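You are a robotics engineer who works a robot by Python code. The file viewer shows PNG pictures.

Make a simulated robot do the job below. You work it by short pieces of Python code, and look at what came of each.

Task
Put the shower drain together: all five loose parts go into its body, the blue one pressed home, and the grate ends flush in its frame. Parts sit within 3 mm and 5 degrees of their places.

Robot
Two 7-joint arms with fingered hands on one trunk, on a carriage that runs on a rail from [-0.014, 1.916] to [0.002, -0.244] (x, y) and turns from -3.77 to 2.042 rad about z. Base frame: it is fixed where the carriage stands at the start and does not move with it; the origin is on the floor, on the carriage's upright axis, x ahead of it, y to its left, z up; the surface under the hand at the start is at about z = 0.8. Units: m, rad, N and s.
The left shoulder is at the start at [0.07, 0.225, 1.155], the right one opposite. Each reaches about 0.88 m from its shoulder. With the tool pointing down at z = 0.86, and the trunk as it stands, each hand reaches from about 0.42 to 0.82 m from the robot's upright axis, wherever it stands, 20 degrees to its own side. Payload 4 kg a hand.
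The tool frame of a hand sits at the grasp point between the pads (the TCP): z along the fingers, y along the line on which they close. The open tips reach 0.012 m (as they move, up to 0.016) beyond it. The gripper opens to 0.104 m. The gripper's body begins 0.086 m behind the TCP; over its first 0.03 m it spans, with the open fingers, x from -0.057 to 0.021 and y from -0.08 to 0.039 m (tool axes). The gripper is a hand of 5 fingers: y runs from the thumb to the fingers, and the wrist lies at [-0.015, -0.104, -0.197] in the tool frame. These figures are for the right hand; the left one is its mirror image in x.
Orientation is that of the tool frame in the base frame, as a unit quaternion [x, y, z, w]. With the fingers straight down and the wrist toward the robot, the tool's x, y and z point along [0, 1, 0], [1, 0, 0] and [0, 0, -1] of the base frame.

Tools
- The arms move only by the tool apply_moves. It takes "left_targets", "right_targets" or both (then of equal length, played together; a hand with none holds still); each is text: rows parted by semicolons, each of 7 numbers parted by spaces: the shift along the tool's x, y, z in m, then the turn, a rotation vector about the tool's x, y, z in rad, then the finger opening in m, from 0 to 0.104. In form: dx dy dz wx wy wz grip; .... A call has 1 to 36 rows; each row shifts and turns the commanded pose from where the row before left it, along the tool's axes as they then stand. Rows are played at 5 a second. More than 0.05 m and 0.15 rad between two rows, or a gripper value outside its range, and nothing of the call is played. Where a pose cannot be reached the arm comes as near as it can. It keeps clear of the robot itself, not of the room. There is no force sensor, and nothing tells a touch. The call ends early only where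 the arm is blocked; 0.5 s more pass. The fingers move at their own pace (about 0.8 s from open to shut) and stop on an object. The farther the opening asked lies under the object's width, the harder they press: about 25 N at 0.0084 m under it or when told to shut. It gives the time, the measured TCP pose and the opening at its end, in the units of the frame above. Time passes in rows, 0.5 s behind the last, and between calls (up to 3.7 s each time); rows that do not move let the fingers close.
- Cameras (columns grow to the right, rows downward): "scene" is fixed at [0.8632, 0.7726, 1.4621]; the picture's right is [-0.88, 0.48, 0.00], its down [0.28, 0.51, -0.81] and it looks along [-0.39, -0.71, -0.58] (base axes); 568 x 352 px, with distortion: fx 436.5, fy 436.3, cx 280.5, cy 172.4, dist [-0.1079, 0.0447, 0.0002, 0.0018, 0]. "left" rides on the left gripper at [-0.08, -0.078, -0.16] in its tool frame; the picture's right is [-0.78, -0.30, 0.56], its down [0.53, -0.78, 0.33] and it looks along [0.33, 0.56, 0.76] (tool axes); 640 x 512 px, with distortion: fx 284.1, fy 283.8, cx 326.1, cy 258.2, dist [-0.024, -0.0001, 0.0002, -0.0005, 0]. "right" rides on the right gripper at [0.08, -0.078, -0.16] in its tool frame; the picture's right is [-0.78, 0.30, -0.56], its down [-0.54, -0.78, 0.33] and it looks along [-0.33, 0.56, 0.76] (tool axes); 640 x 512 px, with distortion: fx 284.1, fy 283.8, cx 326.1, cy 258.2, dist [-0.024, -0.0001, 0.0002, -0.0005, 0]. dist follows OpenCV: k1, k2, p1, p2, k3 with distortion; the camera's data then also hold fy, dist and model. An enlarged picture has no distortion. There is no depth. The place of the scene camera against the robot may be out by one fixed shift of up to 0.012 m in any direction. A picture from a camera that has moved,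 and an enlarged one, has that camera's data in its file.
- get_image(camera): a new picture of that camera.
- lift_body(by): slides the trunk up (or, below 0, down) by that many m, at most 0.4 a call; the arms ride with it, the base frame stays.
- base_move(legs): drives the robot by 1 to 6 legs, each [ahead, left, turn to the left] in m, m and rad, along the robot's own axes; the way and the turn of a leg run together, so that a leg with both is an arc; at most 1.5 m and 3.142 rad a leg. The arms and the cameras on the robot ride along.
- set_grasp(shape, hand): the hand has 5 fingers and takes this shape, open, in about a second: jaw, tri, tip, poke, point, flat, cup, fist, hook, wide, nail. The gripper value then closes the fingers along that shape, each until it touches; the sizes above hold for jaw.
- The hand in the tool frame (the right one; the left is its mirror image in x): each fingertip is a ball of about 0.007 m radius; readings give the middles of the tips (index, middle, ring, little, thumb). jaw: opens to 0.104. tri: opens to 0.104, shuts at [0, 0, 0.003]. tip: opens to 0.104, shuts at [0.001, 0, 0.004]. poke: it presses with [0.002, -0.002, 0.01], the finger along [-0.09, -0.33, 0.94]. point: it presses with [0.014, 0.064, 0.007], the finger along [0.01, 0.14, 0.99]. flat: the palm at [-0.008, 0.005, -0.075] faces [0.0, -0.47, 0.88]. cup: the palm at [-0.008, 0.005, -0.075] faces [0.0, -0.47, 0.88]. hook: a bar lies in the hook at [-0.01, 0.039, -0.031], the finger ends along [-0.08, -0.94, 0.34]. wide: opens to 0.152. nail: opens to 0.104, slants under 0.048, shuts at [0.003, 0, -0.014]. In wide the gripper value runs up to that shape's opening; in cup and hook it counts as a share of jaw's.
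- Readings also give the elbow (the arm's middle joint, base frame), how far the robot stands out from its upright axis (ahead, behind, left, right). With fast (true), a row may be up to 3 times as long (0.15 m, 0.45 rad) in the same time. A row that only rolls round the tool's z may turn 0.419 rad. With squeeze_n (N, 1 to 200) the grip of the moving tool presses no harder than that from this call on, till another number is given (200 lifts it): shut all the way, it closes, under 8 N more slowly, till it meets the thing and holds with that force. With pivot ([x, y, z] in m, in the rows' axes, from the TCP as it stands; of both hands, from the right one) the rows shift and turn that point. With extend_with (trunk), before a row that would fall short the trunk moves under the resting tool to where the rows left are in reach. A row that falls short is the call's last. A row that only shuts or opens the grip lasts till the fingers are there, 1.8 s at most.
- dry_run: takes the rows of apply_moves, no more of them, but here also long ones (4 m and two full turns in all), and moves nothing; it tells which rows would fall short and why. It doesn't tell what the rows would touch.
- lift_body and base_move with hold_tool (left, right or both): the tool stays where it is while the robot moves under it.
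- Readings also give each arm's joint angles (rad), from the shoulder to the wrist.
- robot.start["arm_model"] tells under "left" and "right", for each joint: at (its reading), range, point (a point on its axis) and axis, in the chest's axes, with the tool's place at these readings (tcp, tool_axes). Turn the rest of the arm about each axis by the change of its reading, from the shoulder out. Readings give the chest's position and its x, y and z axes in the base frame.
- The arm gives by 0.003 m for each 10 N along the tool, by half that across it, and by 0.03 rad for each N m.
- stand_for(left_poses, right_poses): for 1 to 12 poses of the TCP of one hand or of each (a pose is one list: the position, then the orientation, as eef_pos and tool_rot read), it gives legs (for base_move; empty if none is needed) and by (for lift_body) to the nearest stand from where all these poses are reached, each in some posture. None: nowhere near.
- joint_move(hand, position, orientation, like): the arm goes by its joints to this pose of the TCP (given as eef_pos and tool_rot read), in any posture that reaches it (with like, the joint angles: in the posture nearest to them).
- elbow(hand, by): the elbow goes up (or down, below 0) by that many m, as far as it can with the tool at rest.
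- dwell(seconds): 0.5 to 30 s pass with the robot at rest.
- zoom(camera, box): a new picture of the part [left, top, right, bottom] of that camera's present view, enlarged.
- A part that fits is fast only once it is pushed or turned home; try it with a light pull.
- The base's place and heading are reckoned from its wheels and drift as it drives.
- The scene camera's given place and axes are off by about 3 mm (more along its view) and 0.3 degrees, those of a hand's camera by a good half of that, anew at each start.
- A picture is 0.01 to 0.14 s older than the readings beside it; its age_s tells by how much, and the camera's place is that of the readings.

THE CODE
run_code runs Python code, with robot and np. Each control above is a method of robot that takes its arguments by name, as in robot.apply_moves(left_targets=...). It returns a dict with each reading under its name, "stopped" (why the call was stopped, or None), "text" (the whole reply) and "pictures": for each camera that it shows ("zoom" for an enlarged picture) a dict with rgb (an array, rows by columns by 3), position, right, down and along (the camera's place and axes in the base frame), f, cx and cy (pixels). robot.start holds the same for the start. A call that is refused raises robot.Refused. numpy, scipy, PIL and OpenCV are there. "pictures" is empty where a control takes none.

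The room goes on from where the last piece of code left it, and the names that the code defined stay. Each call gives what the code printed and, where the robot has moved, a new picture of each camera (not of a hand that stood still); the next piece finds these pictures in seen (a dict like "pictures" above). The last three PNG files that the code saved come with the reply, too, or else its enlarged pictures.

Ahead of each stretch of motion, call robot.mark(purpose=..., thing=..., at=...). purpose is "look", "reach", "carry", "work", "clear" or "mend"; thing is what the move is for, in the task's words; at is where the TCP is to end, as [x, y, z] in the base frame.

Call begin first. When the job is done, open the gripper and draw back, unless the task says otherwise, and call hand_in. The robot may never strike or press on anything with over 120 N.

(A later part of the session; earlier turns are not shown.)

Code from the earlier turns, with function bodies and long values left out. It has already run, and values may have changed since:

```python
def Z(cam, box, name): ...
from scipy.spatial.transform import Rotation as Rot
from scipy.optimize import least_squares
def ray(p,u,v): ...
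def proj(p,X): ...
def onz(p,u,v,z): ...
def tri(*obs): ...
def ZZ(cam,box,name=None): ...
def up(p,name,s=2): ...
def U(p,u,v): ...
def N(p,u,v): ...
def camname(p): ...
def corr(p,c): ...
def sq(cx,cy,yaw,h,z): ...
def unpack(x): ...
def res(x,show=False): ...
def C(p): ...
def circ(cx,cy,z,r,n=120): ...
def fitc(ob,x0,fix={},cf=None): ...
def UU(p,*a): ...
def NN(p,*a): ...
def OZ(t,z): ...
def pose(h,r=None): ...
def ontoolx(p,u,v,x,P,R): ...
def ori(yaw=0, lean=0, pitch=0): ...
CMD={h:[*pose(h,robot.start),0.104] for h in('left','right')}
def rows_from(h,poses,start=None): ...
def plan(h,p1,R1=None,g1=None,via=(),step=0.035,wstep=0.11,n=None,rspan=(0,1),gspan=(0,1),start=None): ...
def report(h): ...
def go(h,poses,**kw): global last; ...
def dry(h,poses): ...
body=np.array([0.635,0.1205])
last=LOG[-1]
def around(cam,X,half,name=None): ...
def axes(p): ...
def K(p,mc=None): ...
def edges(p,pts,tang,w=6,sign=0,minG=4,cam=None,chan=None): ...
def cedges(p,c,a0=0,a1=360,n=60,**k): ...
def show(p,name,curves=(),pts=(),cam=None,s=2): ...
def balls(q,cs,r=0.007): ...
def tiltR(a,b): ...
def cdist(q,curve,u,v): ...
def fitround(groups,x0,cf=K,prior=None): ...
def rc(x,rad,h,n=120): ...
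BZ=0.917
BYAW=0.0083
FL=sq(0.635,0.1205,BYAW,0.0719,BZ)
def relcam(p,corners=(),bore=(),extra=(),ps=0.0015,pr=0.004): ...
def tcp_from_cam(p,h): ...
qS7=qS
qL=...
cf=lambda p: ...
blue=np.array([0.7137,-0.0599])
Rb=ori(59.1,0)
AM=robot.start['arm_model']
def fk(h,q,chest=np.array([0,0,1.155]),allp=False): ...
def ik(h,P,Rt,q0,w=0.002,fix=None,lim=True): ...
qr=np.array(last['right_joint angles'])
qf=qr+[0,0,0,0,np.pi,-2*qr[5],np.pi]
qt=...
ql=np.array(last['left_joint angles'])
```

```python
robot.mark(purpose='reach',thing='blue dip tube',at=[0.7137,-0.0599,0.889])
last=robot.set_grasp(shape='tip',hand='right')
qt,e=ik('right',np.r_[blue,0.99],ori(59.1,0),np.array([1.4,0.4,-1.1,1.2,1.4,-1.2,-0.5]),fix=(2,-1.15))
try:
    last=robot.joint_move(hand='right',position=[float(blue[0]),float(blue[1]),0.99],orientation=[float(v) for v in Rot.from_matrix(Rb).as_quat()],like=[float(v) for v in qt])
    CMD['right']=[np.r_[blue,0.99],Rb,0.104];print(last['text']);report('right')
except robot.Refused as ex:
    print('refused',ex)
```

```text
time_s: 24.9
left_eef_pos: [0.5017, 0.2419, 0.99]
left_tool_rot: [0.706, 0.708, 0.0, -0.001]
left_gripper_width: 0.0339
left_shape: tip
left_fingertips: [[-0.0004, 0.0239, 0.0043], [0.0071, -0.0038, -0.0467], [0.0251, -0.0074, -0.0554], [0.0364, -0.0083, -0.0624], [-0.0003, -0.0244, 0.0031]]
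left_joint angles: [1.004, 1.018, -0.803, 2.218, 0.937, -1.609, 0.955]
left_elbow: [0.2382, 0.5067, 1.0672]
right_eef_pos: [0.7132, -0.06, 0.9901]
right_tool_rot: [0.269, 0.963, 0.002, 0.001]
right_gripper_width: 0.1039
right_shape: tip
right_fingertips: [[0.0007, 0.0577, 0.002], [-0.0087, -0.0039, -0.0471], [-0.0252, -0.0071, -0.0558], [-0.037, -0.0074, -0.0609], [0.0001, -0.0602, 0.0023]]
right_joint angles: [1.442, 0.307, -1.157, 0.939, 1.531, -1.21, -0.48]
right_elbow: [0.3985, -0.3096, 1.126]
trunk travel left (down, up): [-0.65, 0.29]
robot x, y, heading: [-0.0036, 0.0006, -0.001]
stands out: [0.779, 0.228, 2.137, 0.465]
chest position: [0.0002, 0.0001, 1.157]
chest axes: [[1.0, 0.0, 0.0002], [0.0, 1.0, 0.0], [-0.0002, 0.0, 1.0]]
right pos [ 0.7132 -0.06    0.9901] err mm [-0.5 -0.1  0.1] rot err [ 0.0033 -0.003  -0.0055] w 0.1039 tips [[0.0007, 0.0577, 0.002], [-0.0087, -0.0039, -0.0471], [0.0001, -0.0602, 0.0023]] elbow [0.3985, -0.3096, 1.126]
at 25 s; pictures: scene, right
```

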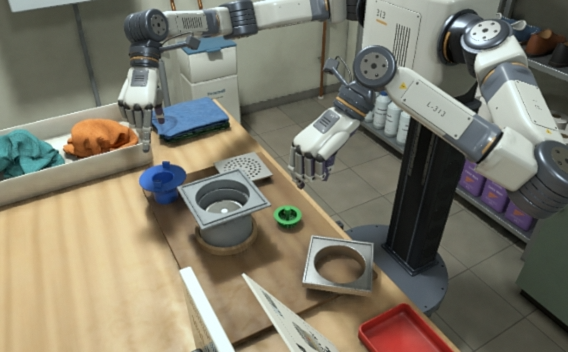

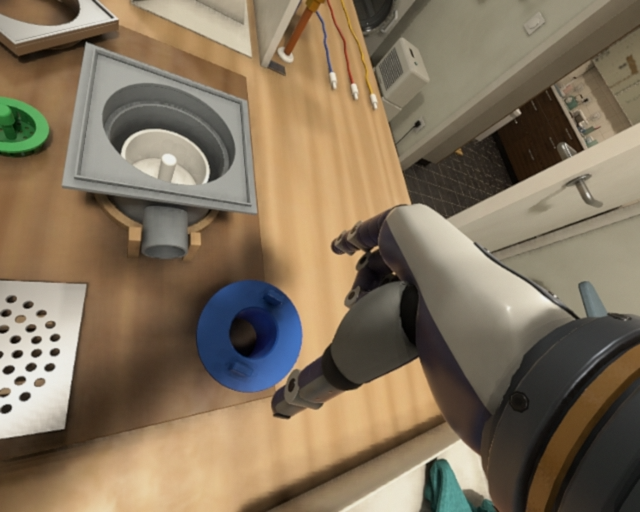

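```python
b1R=around('right',[0.7137,-0.0599,0.89],110,'z1')
eb=cedges(b1R,[0.7137,-0.0599,0.8734,0.054],0,360,60,w=6)
print(fitc(eb,[0.7137,-0.0599,0.8734,0.054],{'r':0.054},cf=K),fitc(eb,[0.7137,-0.0599,0.8734,0.054],{'z':0.8734},cf=K))
P,R=pose('right');tips=np.array(last['right_fingertips'])[[0,4]]@R.T+P
def tabs(c,yaw,z):
    d=np.array([np.cos(yaw),np.sin(yaw),0]);e=np.array([-d[1],d[0],0]);out=[]
    for s in(1,-1):
        cs=[np.r_[c,z]+s*a*d+b*e for a,b in((0.0344,0.0085),(0.0405,0.0085),(0.0405,-0.0085),(0.0344,-0.0085),(0.0344,0.0085))]
        out.append(np.concatenate([np.linspace(cs[i],cs[i+1],6) for i in range(4)]))
    return out
show(b1R,'z1',[circ(0.7137,-0.0599,0.8734,0.054),*tabs(blue,np.radians(59.1),0.8908),*balls(K(b1R),tips)],eb)
g1R=around('right',[0.5163,-0.0555,0.83],130,'z2')
```

```text
(array([ 0.7119, -0.0608,  0.8733,  0.054 ]), 0.24) (array([ 0.7118, -0.0608,  0.8734,  0.054 ]), 0.24)
at 25 s; pictures: z1.png, z2.png
```

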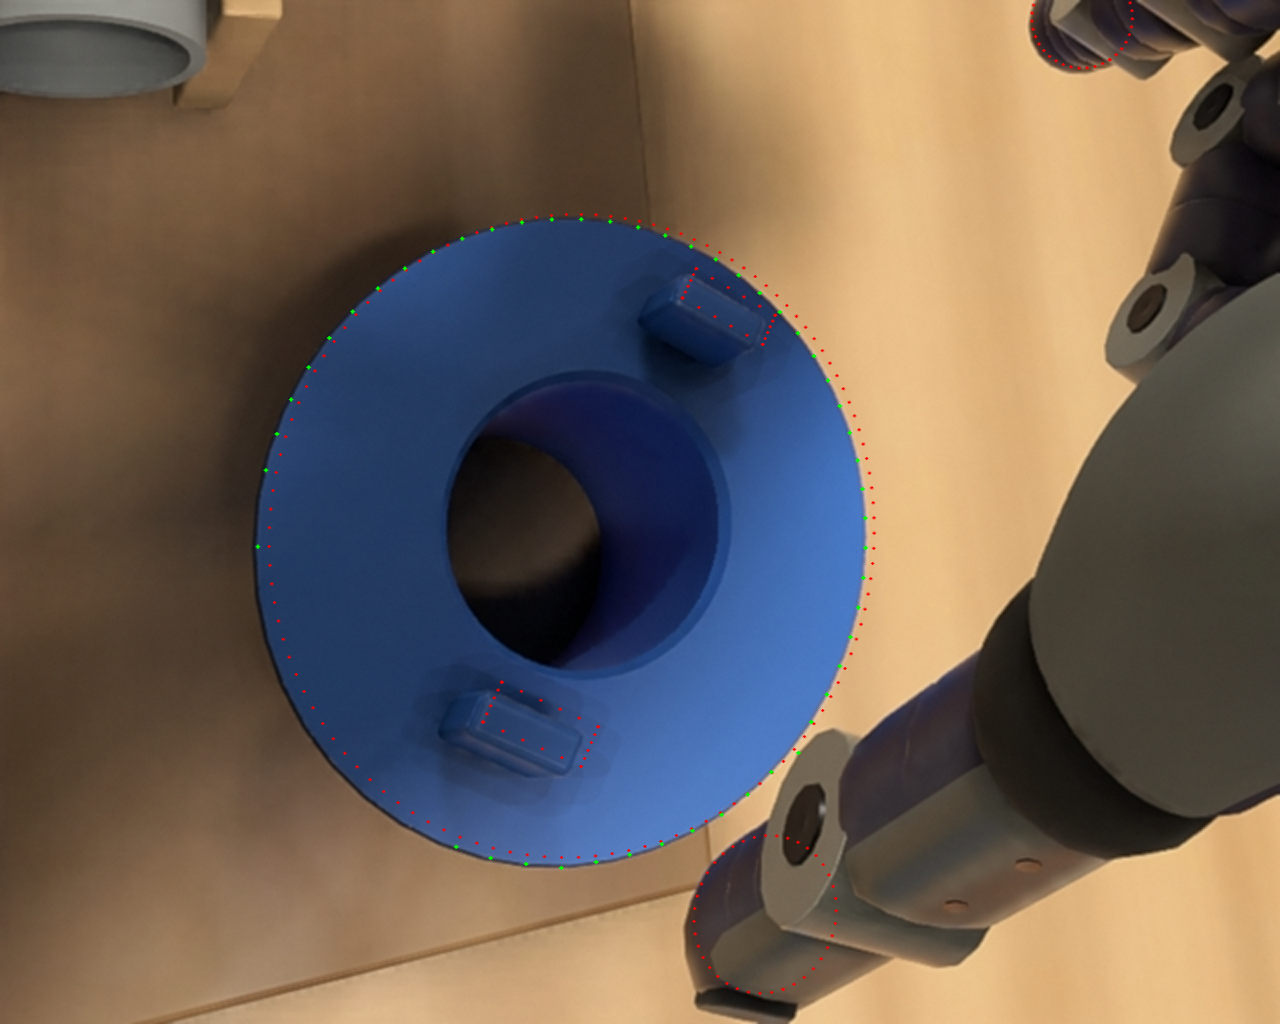

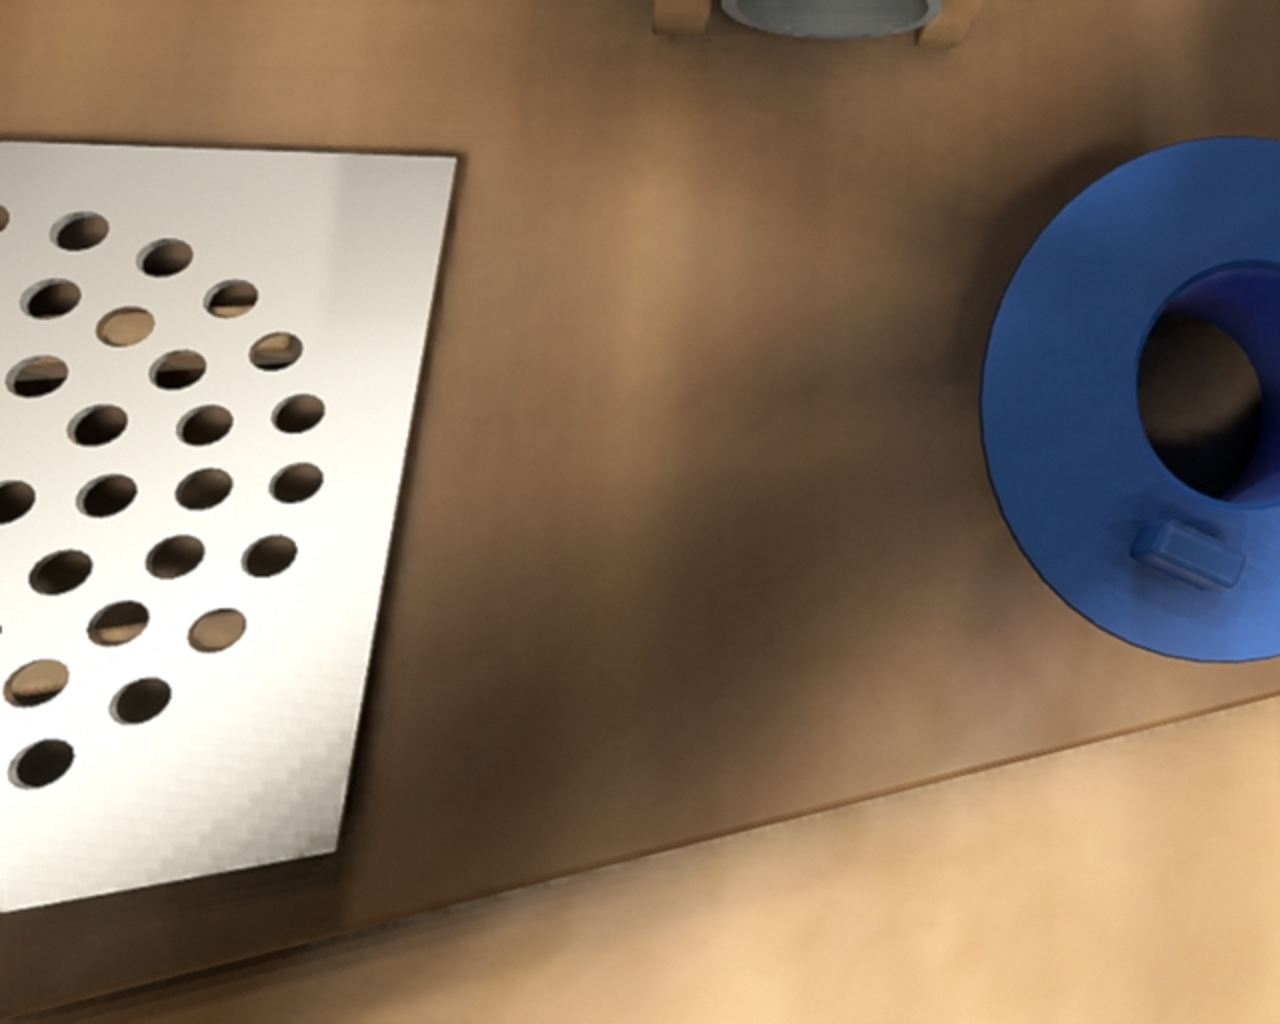

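```python
go('right',plan('right',[0.7127,-0.0603,0.8885],Rb,0.098,step=0.022))
b2R=around('right',[0.7127,-0.0603,0.88],150,'z1')
b2S=around('scene',[0.7127,-0.0603,0.89],48,'z2')
P,R=pose('right');tips=np.array(last['right_fingertips'])[[0,4]]@R.T+P;print(tips)
for p,n in((b2R,'z1'),(b2S,'z2')): show(p,n,[circ(0.7137,-0.0599,0.8734,0.054),*tabs(blue,np.radians(59.1),0.8908),*balls(K(p),tips)])
eb=cedges(b2R,[0.7127,-0.0603,0.8734,0.054],90,270,40,w=10)
print(fitc(eb,[0.7137,-0.0599,0.8734,0.054],{'r':0.054},cf=K))
```

```text
t 26.6 stopped None n 7 chest [0.0005, 0.0001, 1.157]
right pos [ 0.7113 -0.06    0.8877] err mm [-1.4  0.3 -0.8] rot err [ 0.0014 -0.0025 -0.0036] w 0.0941 tips [[0.0004, 0.0563, 0.0037], [-0.0087, -0.0039, -0.0471], [-0.0006, -0.0572, 0.0022]] elbow [0.3874, -0.3098, 1.0709]
[[ 0.7401 -0.0116  0.8841]
 [ 0.6823 -0.1093  0.8854]]
(array([ 0.7118, -0.0614,  0.8785,  0.054 ]), 0.46)
at 27 s; pictures: scene, right, z1.png, z2.png
```

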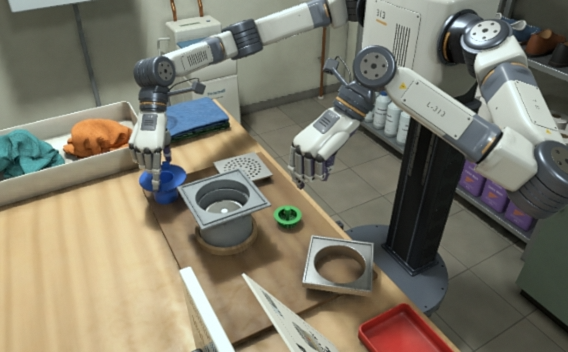

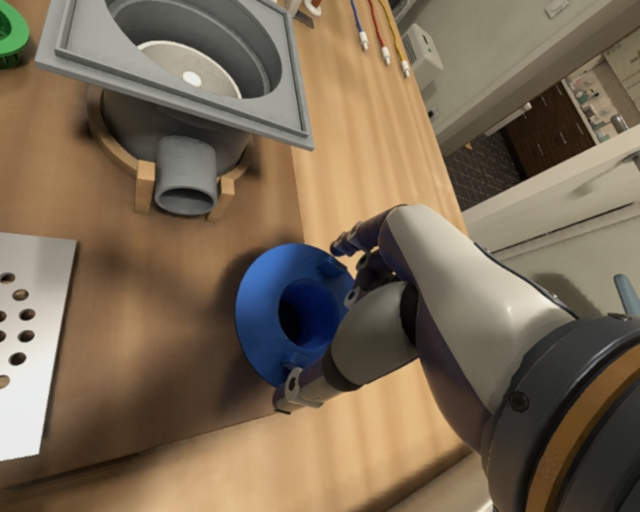

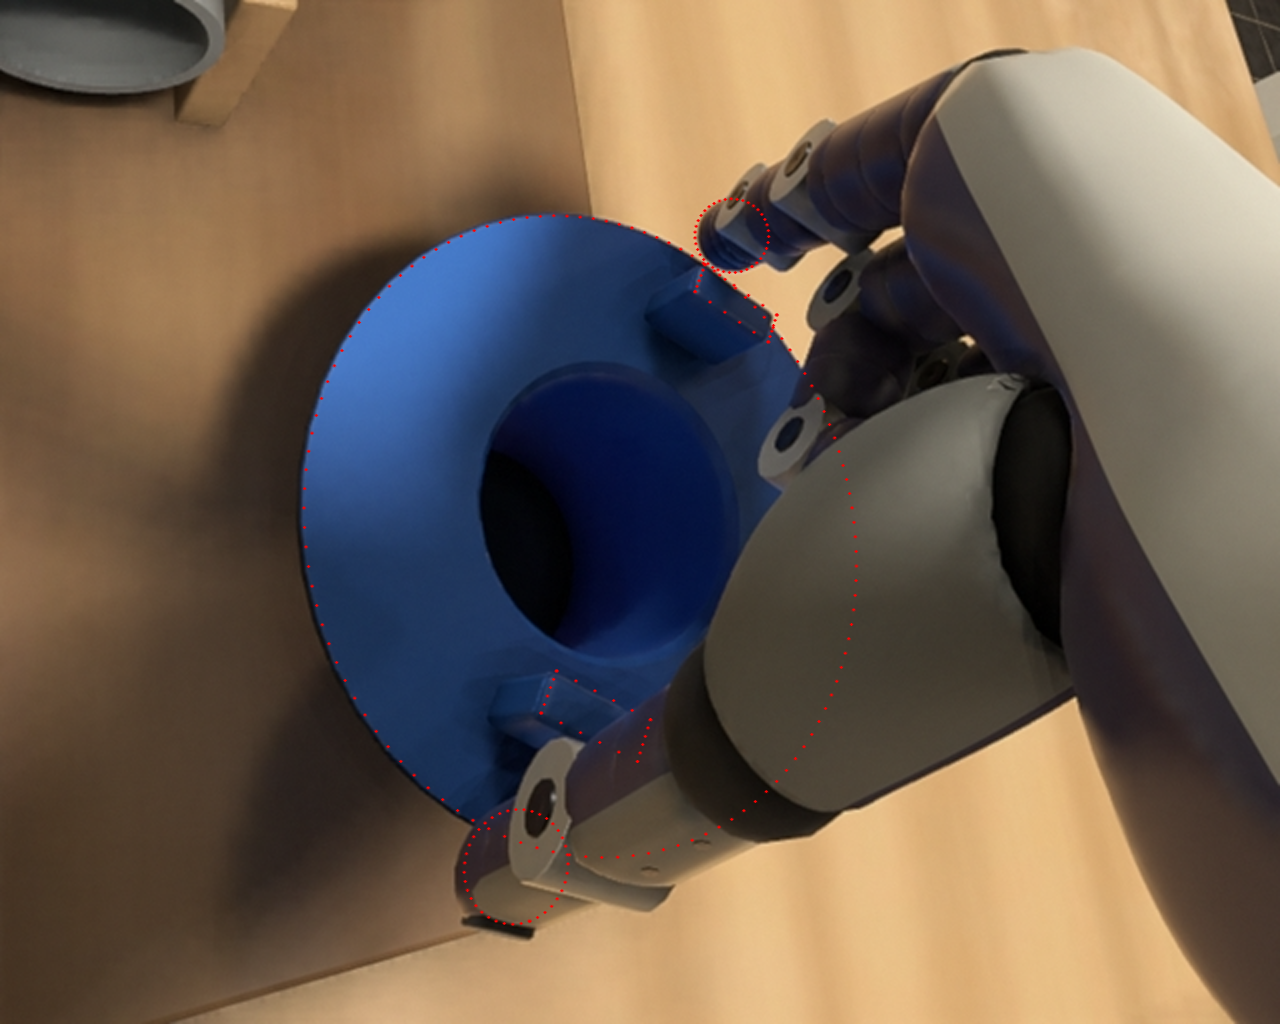

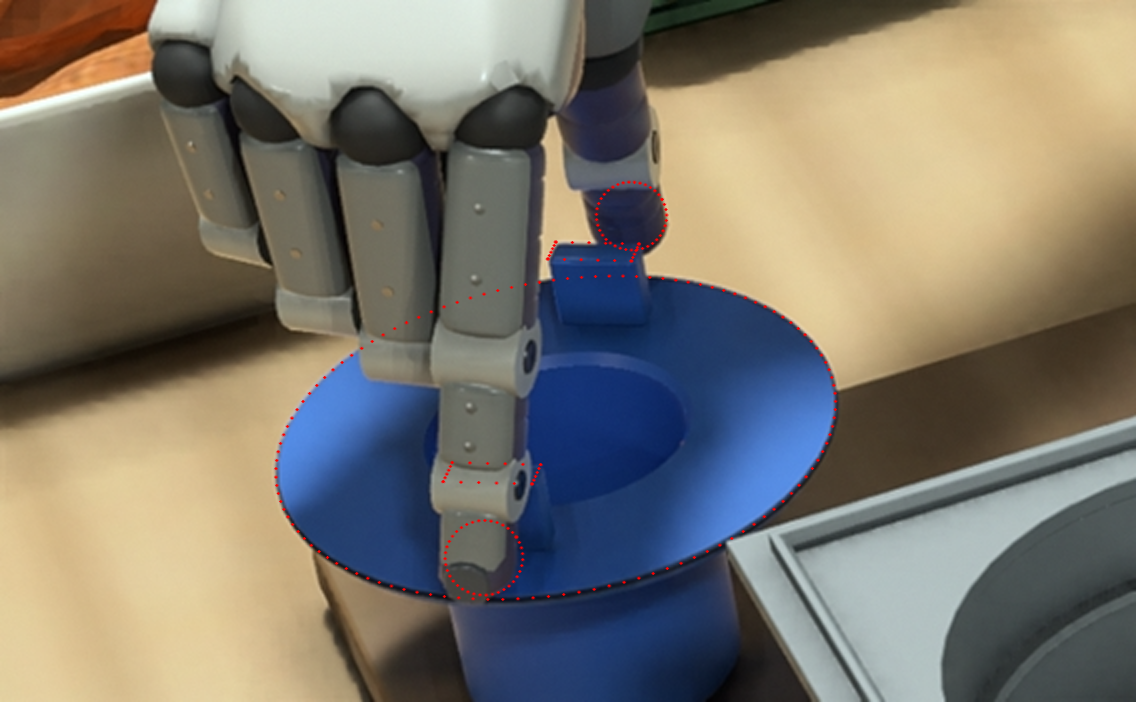

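```python
p=np.array([0.7136,-0.0606,0.889])
go('right',[(p,Rb,0.09),(p,Rb,0.0)],squeeze_n=15)
robot.mark(purpose='carry',thing='blue dip tube',at=[0.635,0.1205,0.925])
go('right',plan('right',p+[0,0,0.04],n=4))
b3R=around('right',[0.7127,-0.0603,0.92],150,'z1')
b3S=around('scene',[0.7127,-0.0603,0.91],55,'z2')
```

```text
t 27.9 stopped None n 2 chest [0.0004, 0.0001, 1.157]
right pos [ 0.713  -0.06    0.8882] err mm [-0.6  0.6 -0.8] rot err [ 0.0009 -0.0044 -0.0055] w 0.0852 tips [[0.0005, 0.0437, 0.005], [-0.0086, -0.0027, -0.0521], [0.0, -0.0469, 0.0042]] elbow [0.3902, -0.3066, 1.0721]
t 29.3 stopped None n 4 chest [0.0004, -0.0001, 1.1569]
right pos [ 0.7149 -0.0599  0.9281] err mm [ 1.3  0.7 -0.9] rot err [ 0.0009 -0.0044 -0.0055] w 0.0835 tips [[-0.0003, 0.0448, 0.0057], [-0.009, -0.0016, -0.0586], [-0.0003, -0.0459, 0.0042]] elbow [0.3928, -0.3088, 1.0915]
at 29 s; pictures: scene, right, z1.png, z2.png
```

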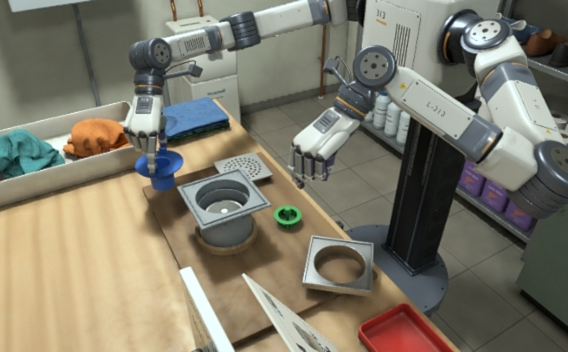

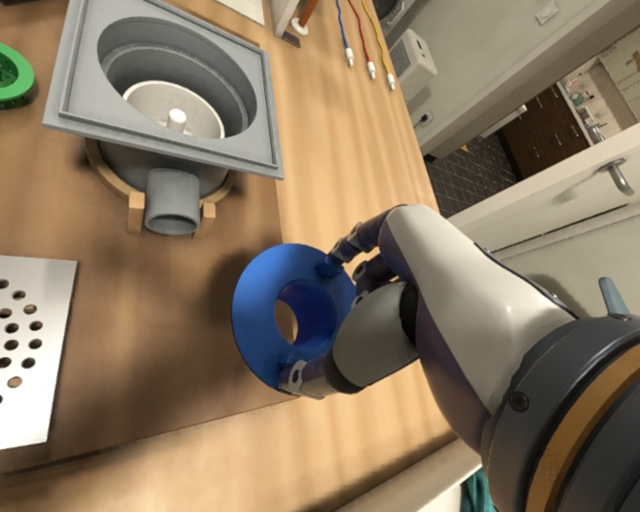

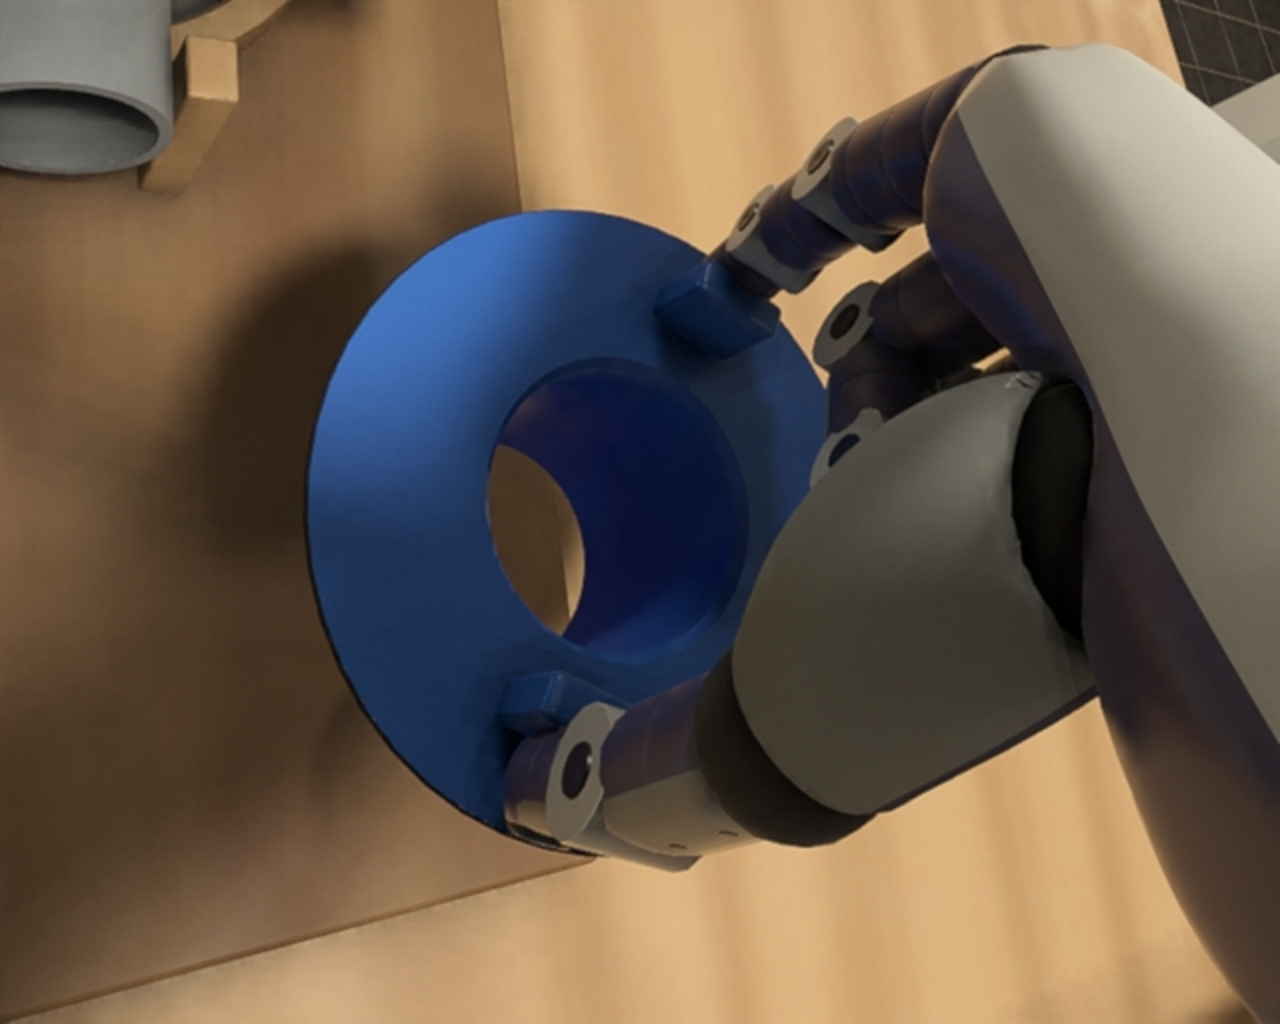

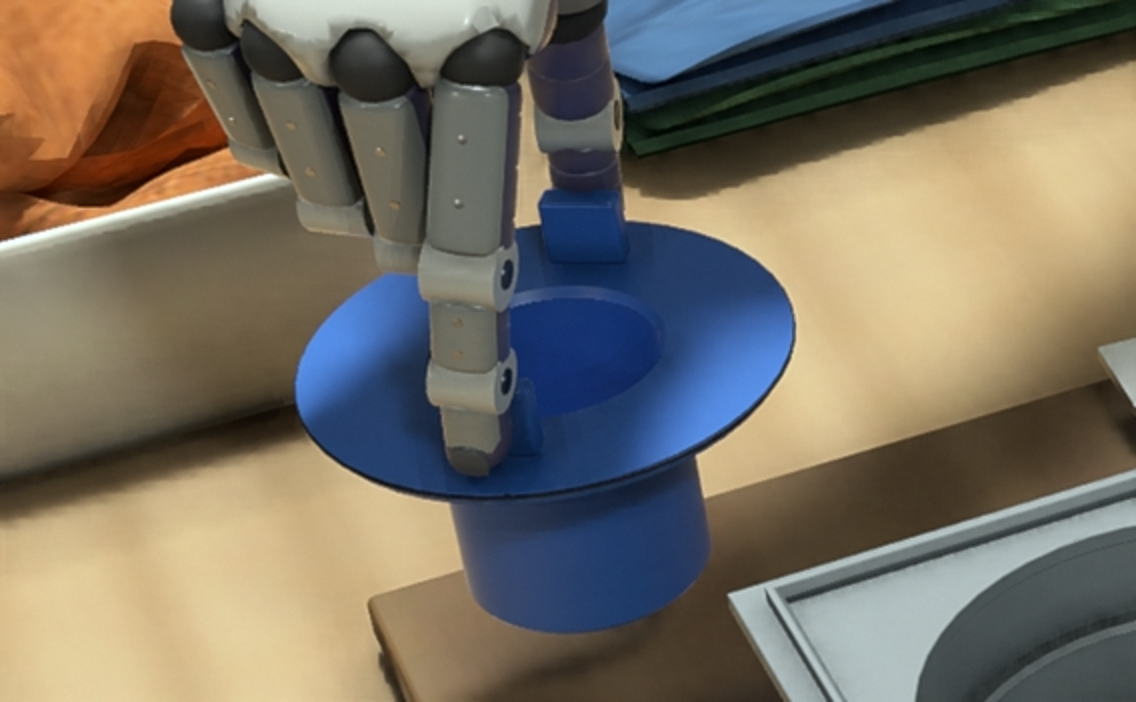

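```python
p0=CMD['right'][0]
ps=plan('right',np.r_[body,1.005],Rb,via=[[p0[0],p0[1],1.03],[0.675,0.03,1.03],np.r_[body,1.04]],step=0.03)
ps2=plan('right',np.r_[body,0.95],Rb,start=ps[-1],step=0.02)
for q in ps+ps2: print(q[0])
```

```text
[ 0.7136 -0.0605  0.9338]
[ 0.713  -0.0592  0.9483]
[ 0.7102 -0.0526  0.9713]
[ 0.7034 -0.0367  0.9943]
[ 0.6938 -0.0146  1.0102]
[0.683  0.0104 1.0201]
[0.6717 0.0365 1.0257]
[0.6602 0.063  1.0278]
[0.6486 0.0895 1.0263]
[0.6393 0.1108 1.0199]
[0.6353 0.1198 1.0098]
[0.635  0.1205 1.005 ]
[0.635  0.1205 0.9958]
[0.635  0.1205 0.9775]
[0.635  0.1205 0.9592]
[0.635  0.1205 0.95  ]
at 29 s; pictures: none, as the robot has not moved
```

```python
pp=ps[:-2]+[(np.r_[0.6353,0.1198,1.006],Rb,0.0),(np.r_[body,0.989],Rb,0.0),(np.r_[body,0.972],Rb,0.0),(np.r_[body,0.957],Rb,0.0),(np.r_[body,0.95],Rb,0.0)]
go('right',pp)
b4R=around('right',[0.635,0.1205,0.925],175,'z1')
b4S=around('scene',[0.635,0.1205,0.925],55,'z2')
b4L=around('left',[0.635,0.1205,0.925],120,'z3')
```

```text
t 32.6 stopped None n 15 chest [0.0006, 0.0004, 1.1523]
right pos [0.6351 0.119  0.9499] err mm [ 0.1 -1.5 -0.1] rot err [ 0.0009 -0.0044 -0.0055] w 0.0831 tips [[-0.0003, 0.0448, 0.0057], [-0.009, -0.0016, -0.0586], [0.0013, -0.0461, 0.0034]] elbow [0.4067, -0.2348, 1.0995]
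at 33 s; pictures: scene, right, z1.png, z2.png, z3.png
```

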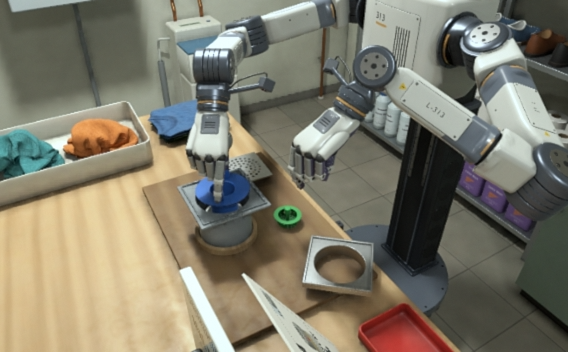

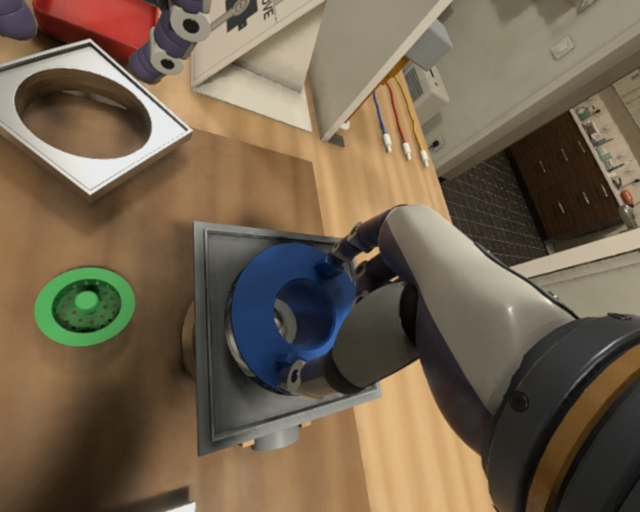

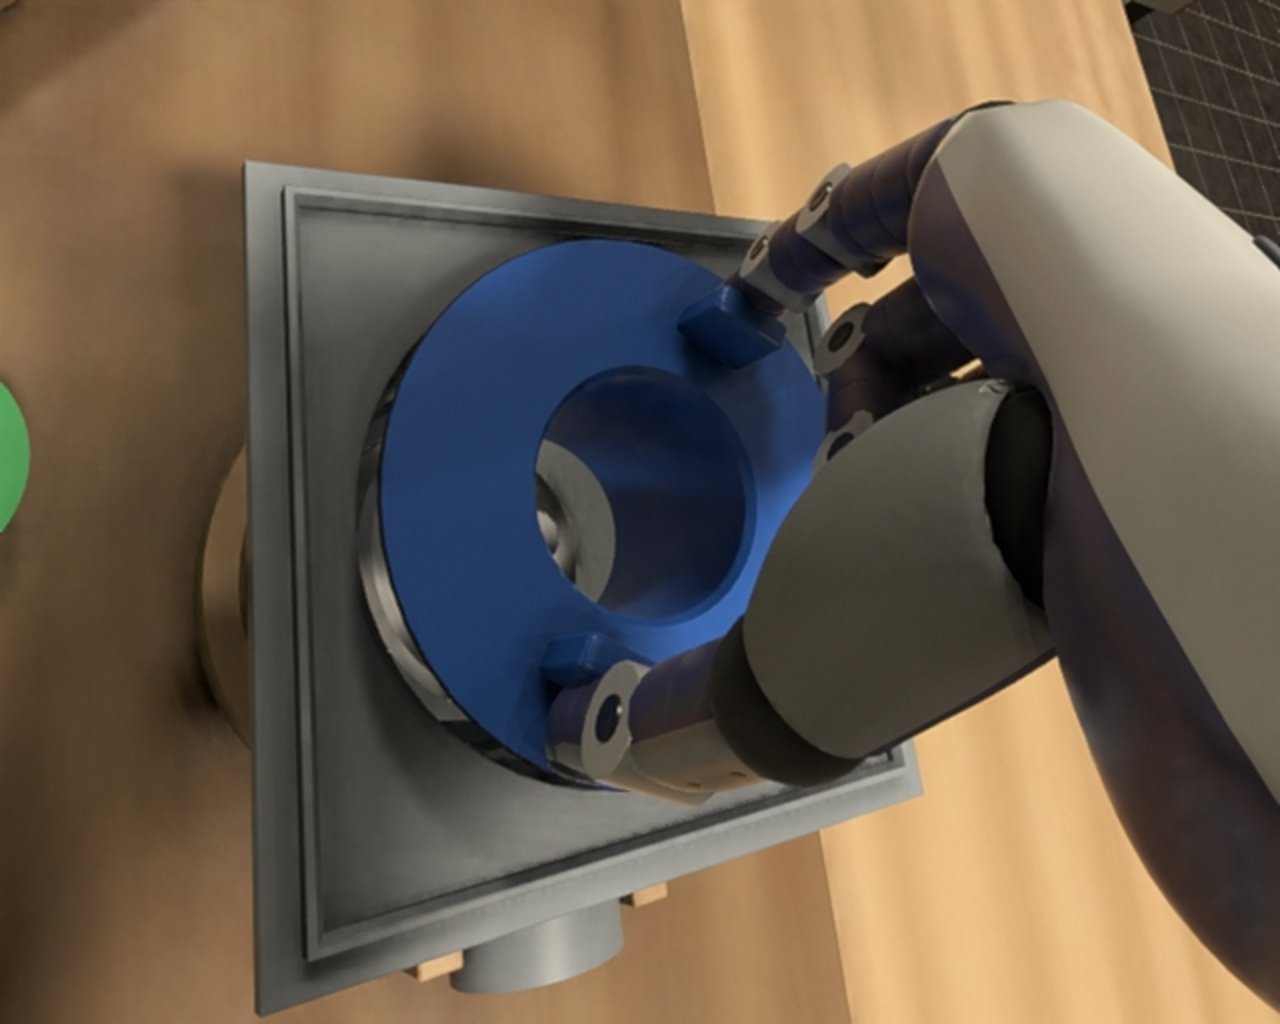

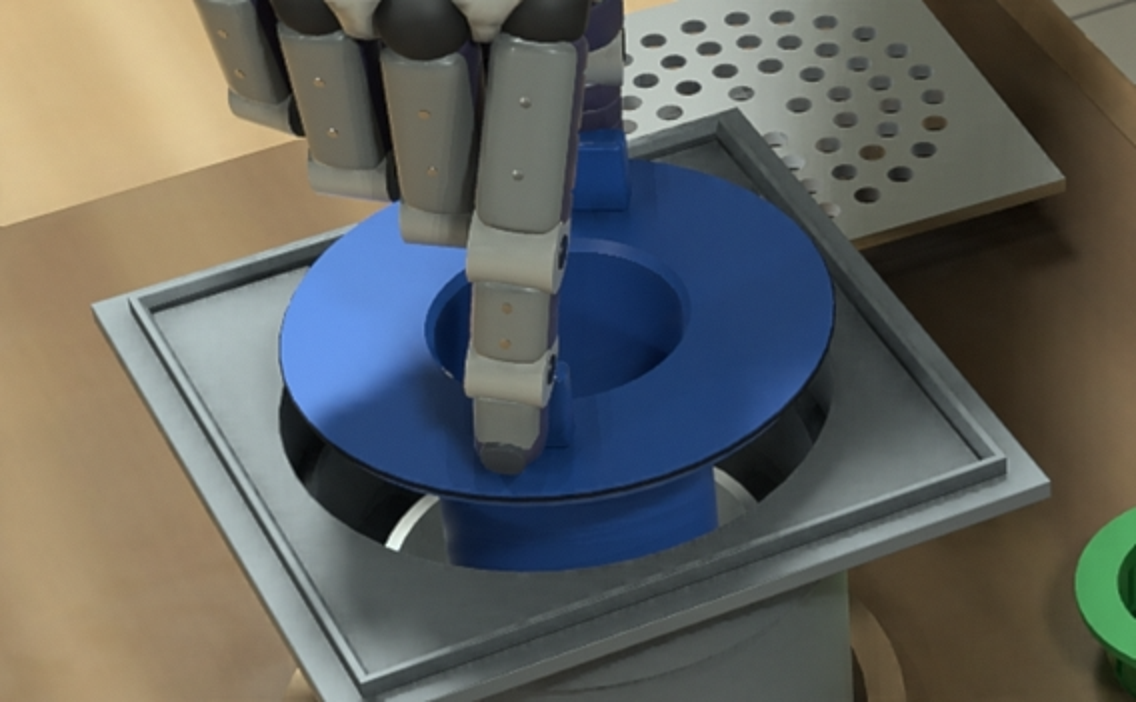

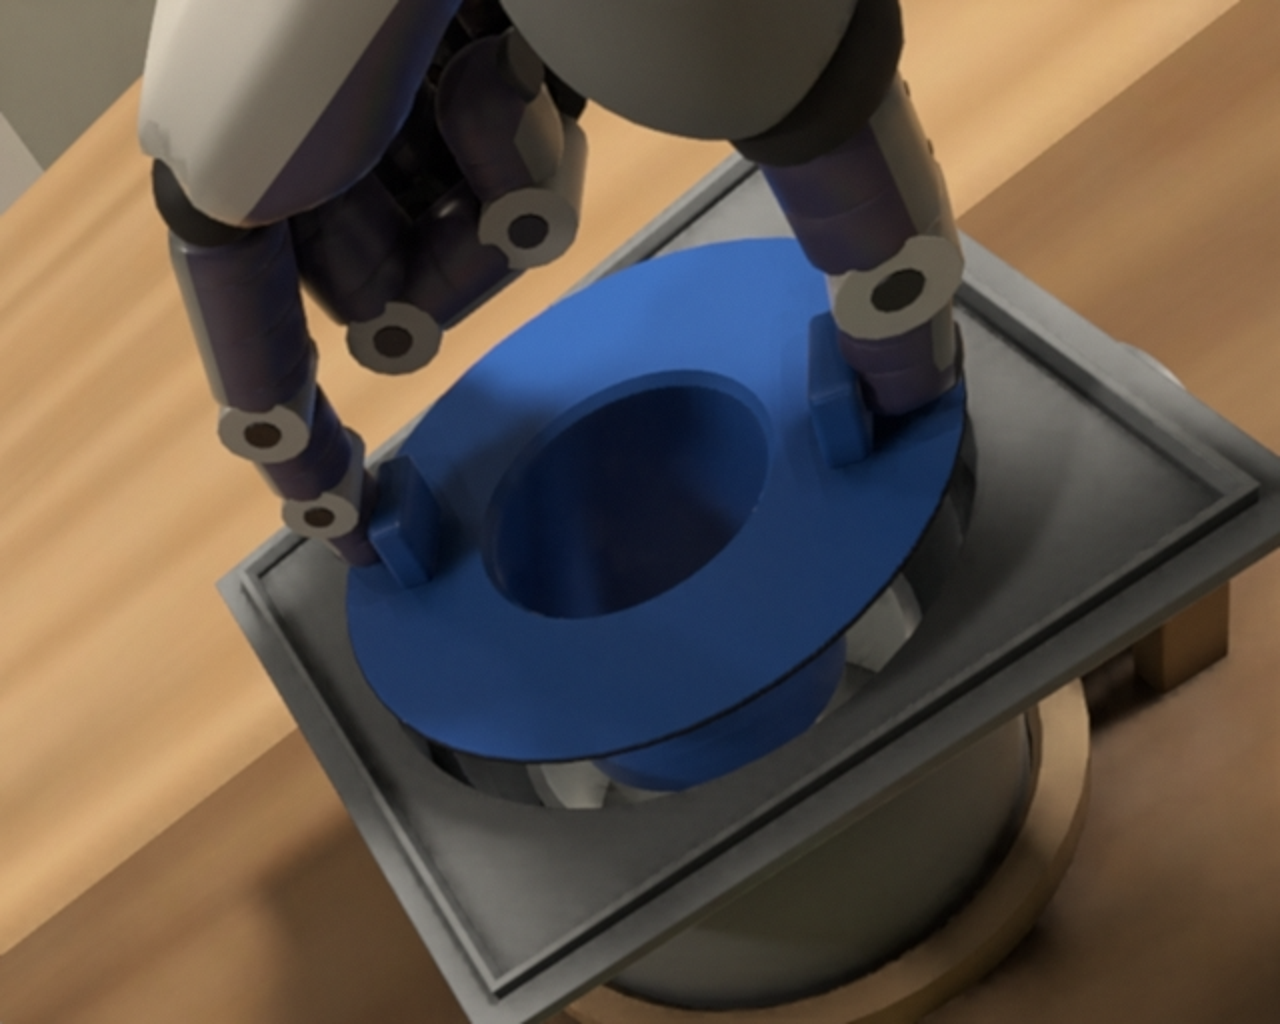

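```python
def same(p,q):
    out=dict(p)
    for k in('position','right','down','along'): out[k]=q[k]
    return out
qL7=qL
qR=relcam(b4R,[(2,U(b4R,245,161)),(1,U(b4R,260,1014)),(0,U(b4R,922,792))],UU(b4R,358,540,390,655,590,788))
qS=same(b4S,qS7);print((proj(qS,FL)+.5)*2)
qL=relcam(b4L,[(3,U(b4L,216,584))],UU(b4L,580,809,977,470,920,620,470,785),extra=[(sq(0.635,0.1205,BYAW,0.0656,0.9208)[i],U(b4L,*uv)) for i,uv in((1,(1259,483)),(2,(497,989)),(3,(240,572)))])
cams={id(b4R):qR,id(b4S):qS,id(b4L):qL};cf=lambda p:cams[id(p)]
gR=[(0.0538,0,UU(b4R,382,490,605,240,450,305,440,680,540,765)),(0.0259,0,UU(b4R,533,480,635,366,757,510,660,625))]
gS=[(0.0538,0,UU(b4S,281,345,834,300,530,495,700,170,350,228,740,437)),(0.0259,0,UU(b4S,424,325,691,305,590,238))]
gL=[(0.0538,0,UU(b4L,347,610,530,758,965,400,780,238,560,300,800,660)),(0.0259,0,UU(b4L,484,545,685,370,771,440,575,619))]
x0=[0.635,0.1205,0.935,0,0]
for g in(gR,gS,gL,gR+gS+gL): xb=fitround(g,x0,cf)
for p,n in((b4R,'z1'),(b4S,'z2'),(b4L,'z3')): show(p,n,[rc(xb,0.0538,0),rc(xb,0.0259,0),circ(0.635,0.1205,BZ,0.0544)],cam=cf(p))
```

```text
cam corr [ 0.0001 -0.0004  0.001  -0.0008 -0.0008 -0.0022] res 0.59
[[  91.5247  304.7796]
 [ 736.2598  107.4729]
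 [1049.5755  481.0282]
 [ 344.0698  730.612 ]]
cam corr [ 0.0006 -0.     -0.0001  0.0005  0.0015 -0.0032] res 0.72
fit [0.6337 0.1206 0.9349] tilt deg [0.34 0.23] rms px 0.32
fit [0.6336 0.121  0.9354] tilt deg [0.08 0.71] rms px 0.28
fit [0.6336 0.1209 0.935 ] tilt deg [0.32 0.63] rms px 0.77
fit [0.6335 0.1207 0.935 ] tilt deg [0.18 0.71] rms px 0.62
at 33 s; pictures: z1.png, z2.png, z3.png
```

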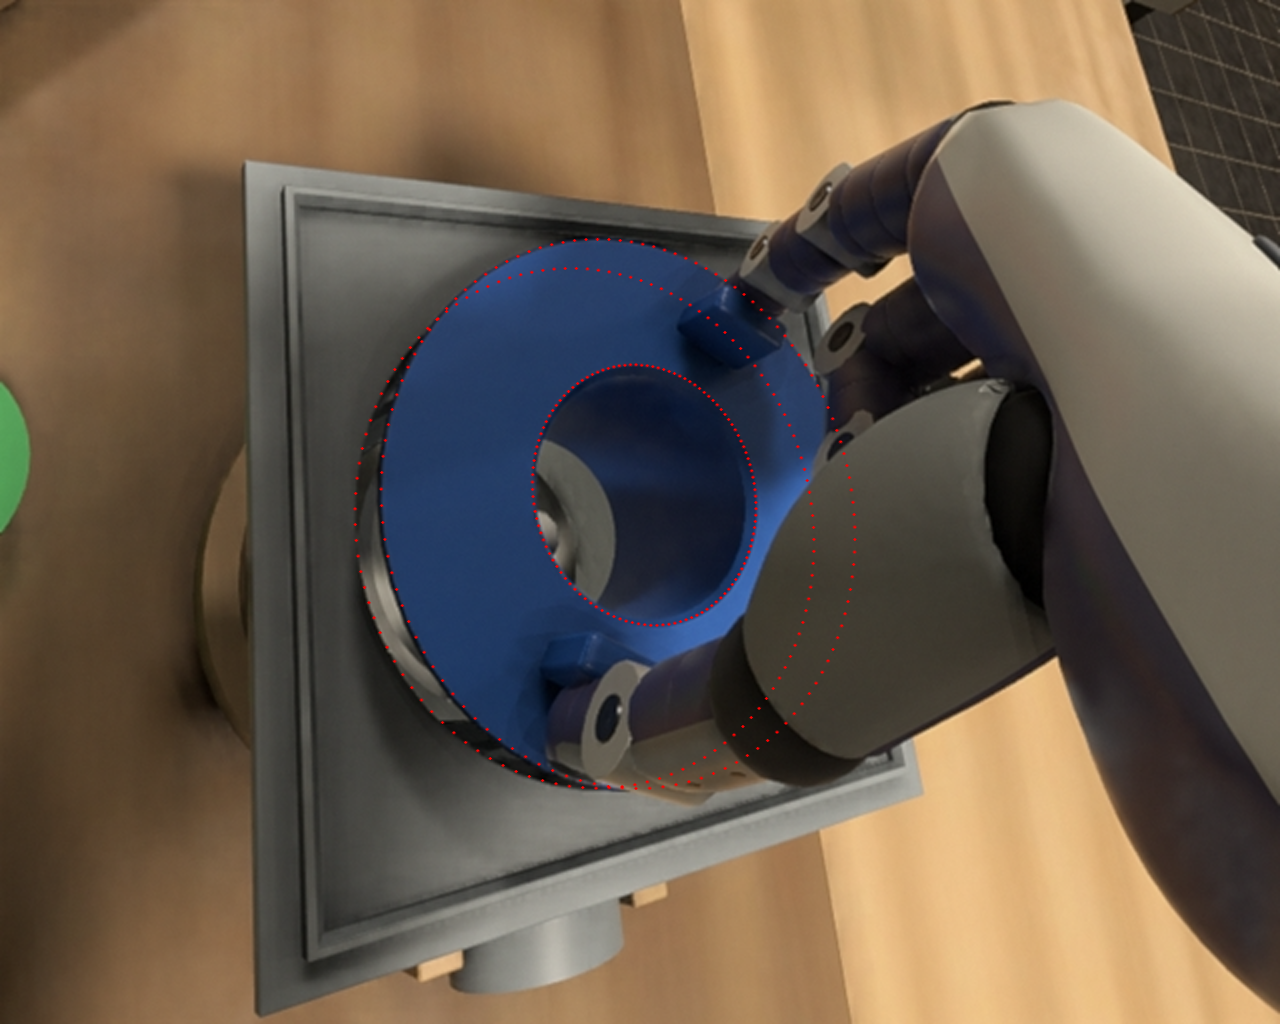

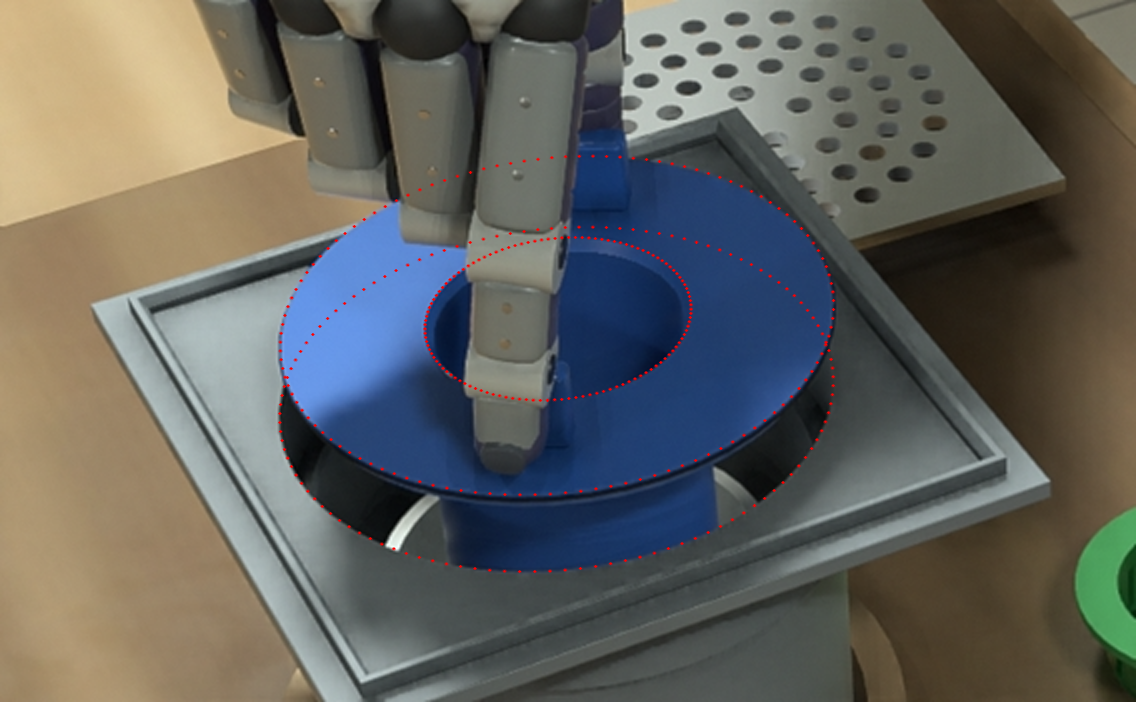

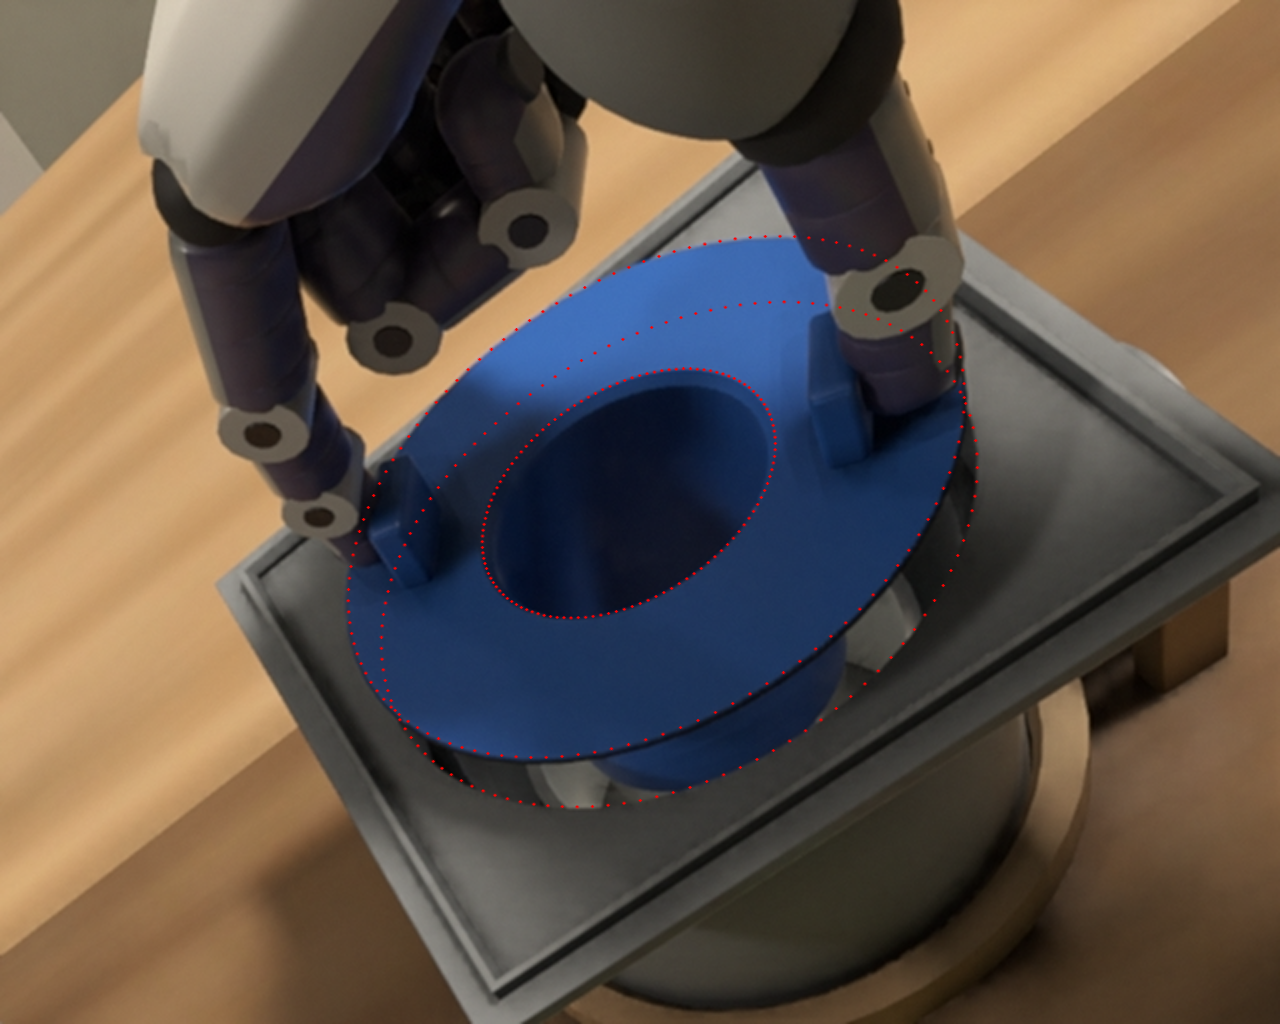

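```python
Rb2=tiltR(np.radians(-0.2),np.radians(-0.6))@Rb
tg=np.array([0.635+0.0012,0.1205-0.0003,0.9283])
go('right',plan('right',tg,Rb2,via=[[tg[0],tg[1],0.947],[tg[0],tg[1],0.94]],n=6,rspan=(0,0.5)))
b5S=around('scene',[0.635,0.1205,0.925],55,'z1')
b5L=around('left',[0.635,0.1205,0.925],120,'z2')
```

```text
t 34.2 stopped None n 6 chest [0.0009, -0.0006, 1.1527]
right pos [0.6359 0.1192 0.9279] err mm [-0.3 -1.  -0.4] rot err [-0.0036 -0.      0.0008] w 0.0826 tips [[-0.0003, 0.0448, 0.0057], [-0.009, -0.0016, -0.0586], [0.0013, -0.0461, 0.0034]] elbow [0.4025, -0.2331, 1.0956]
at 34 s; pictures: scene, right, z1.png, z2.png
```

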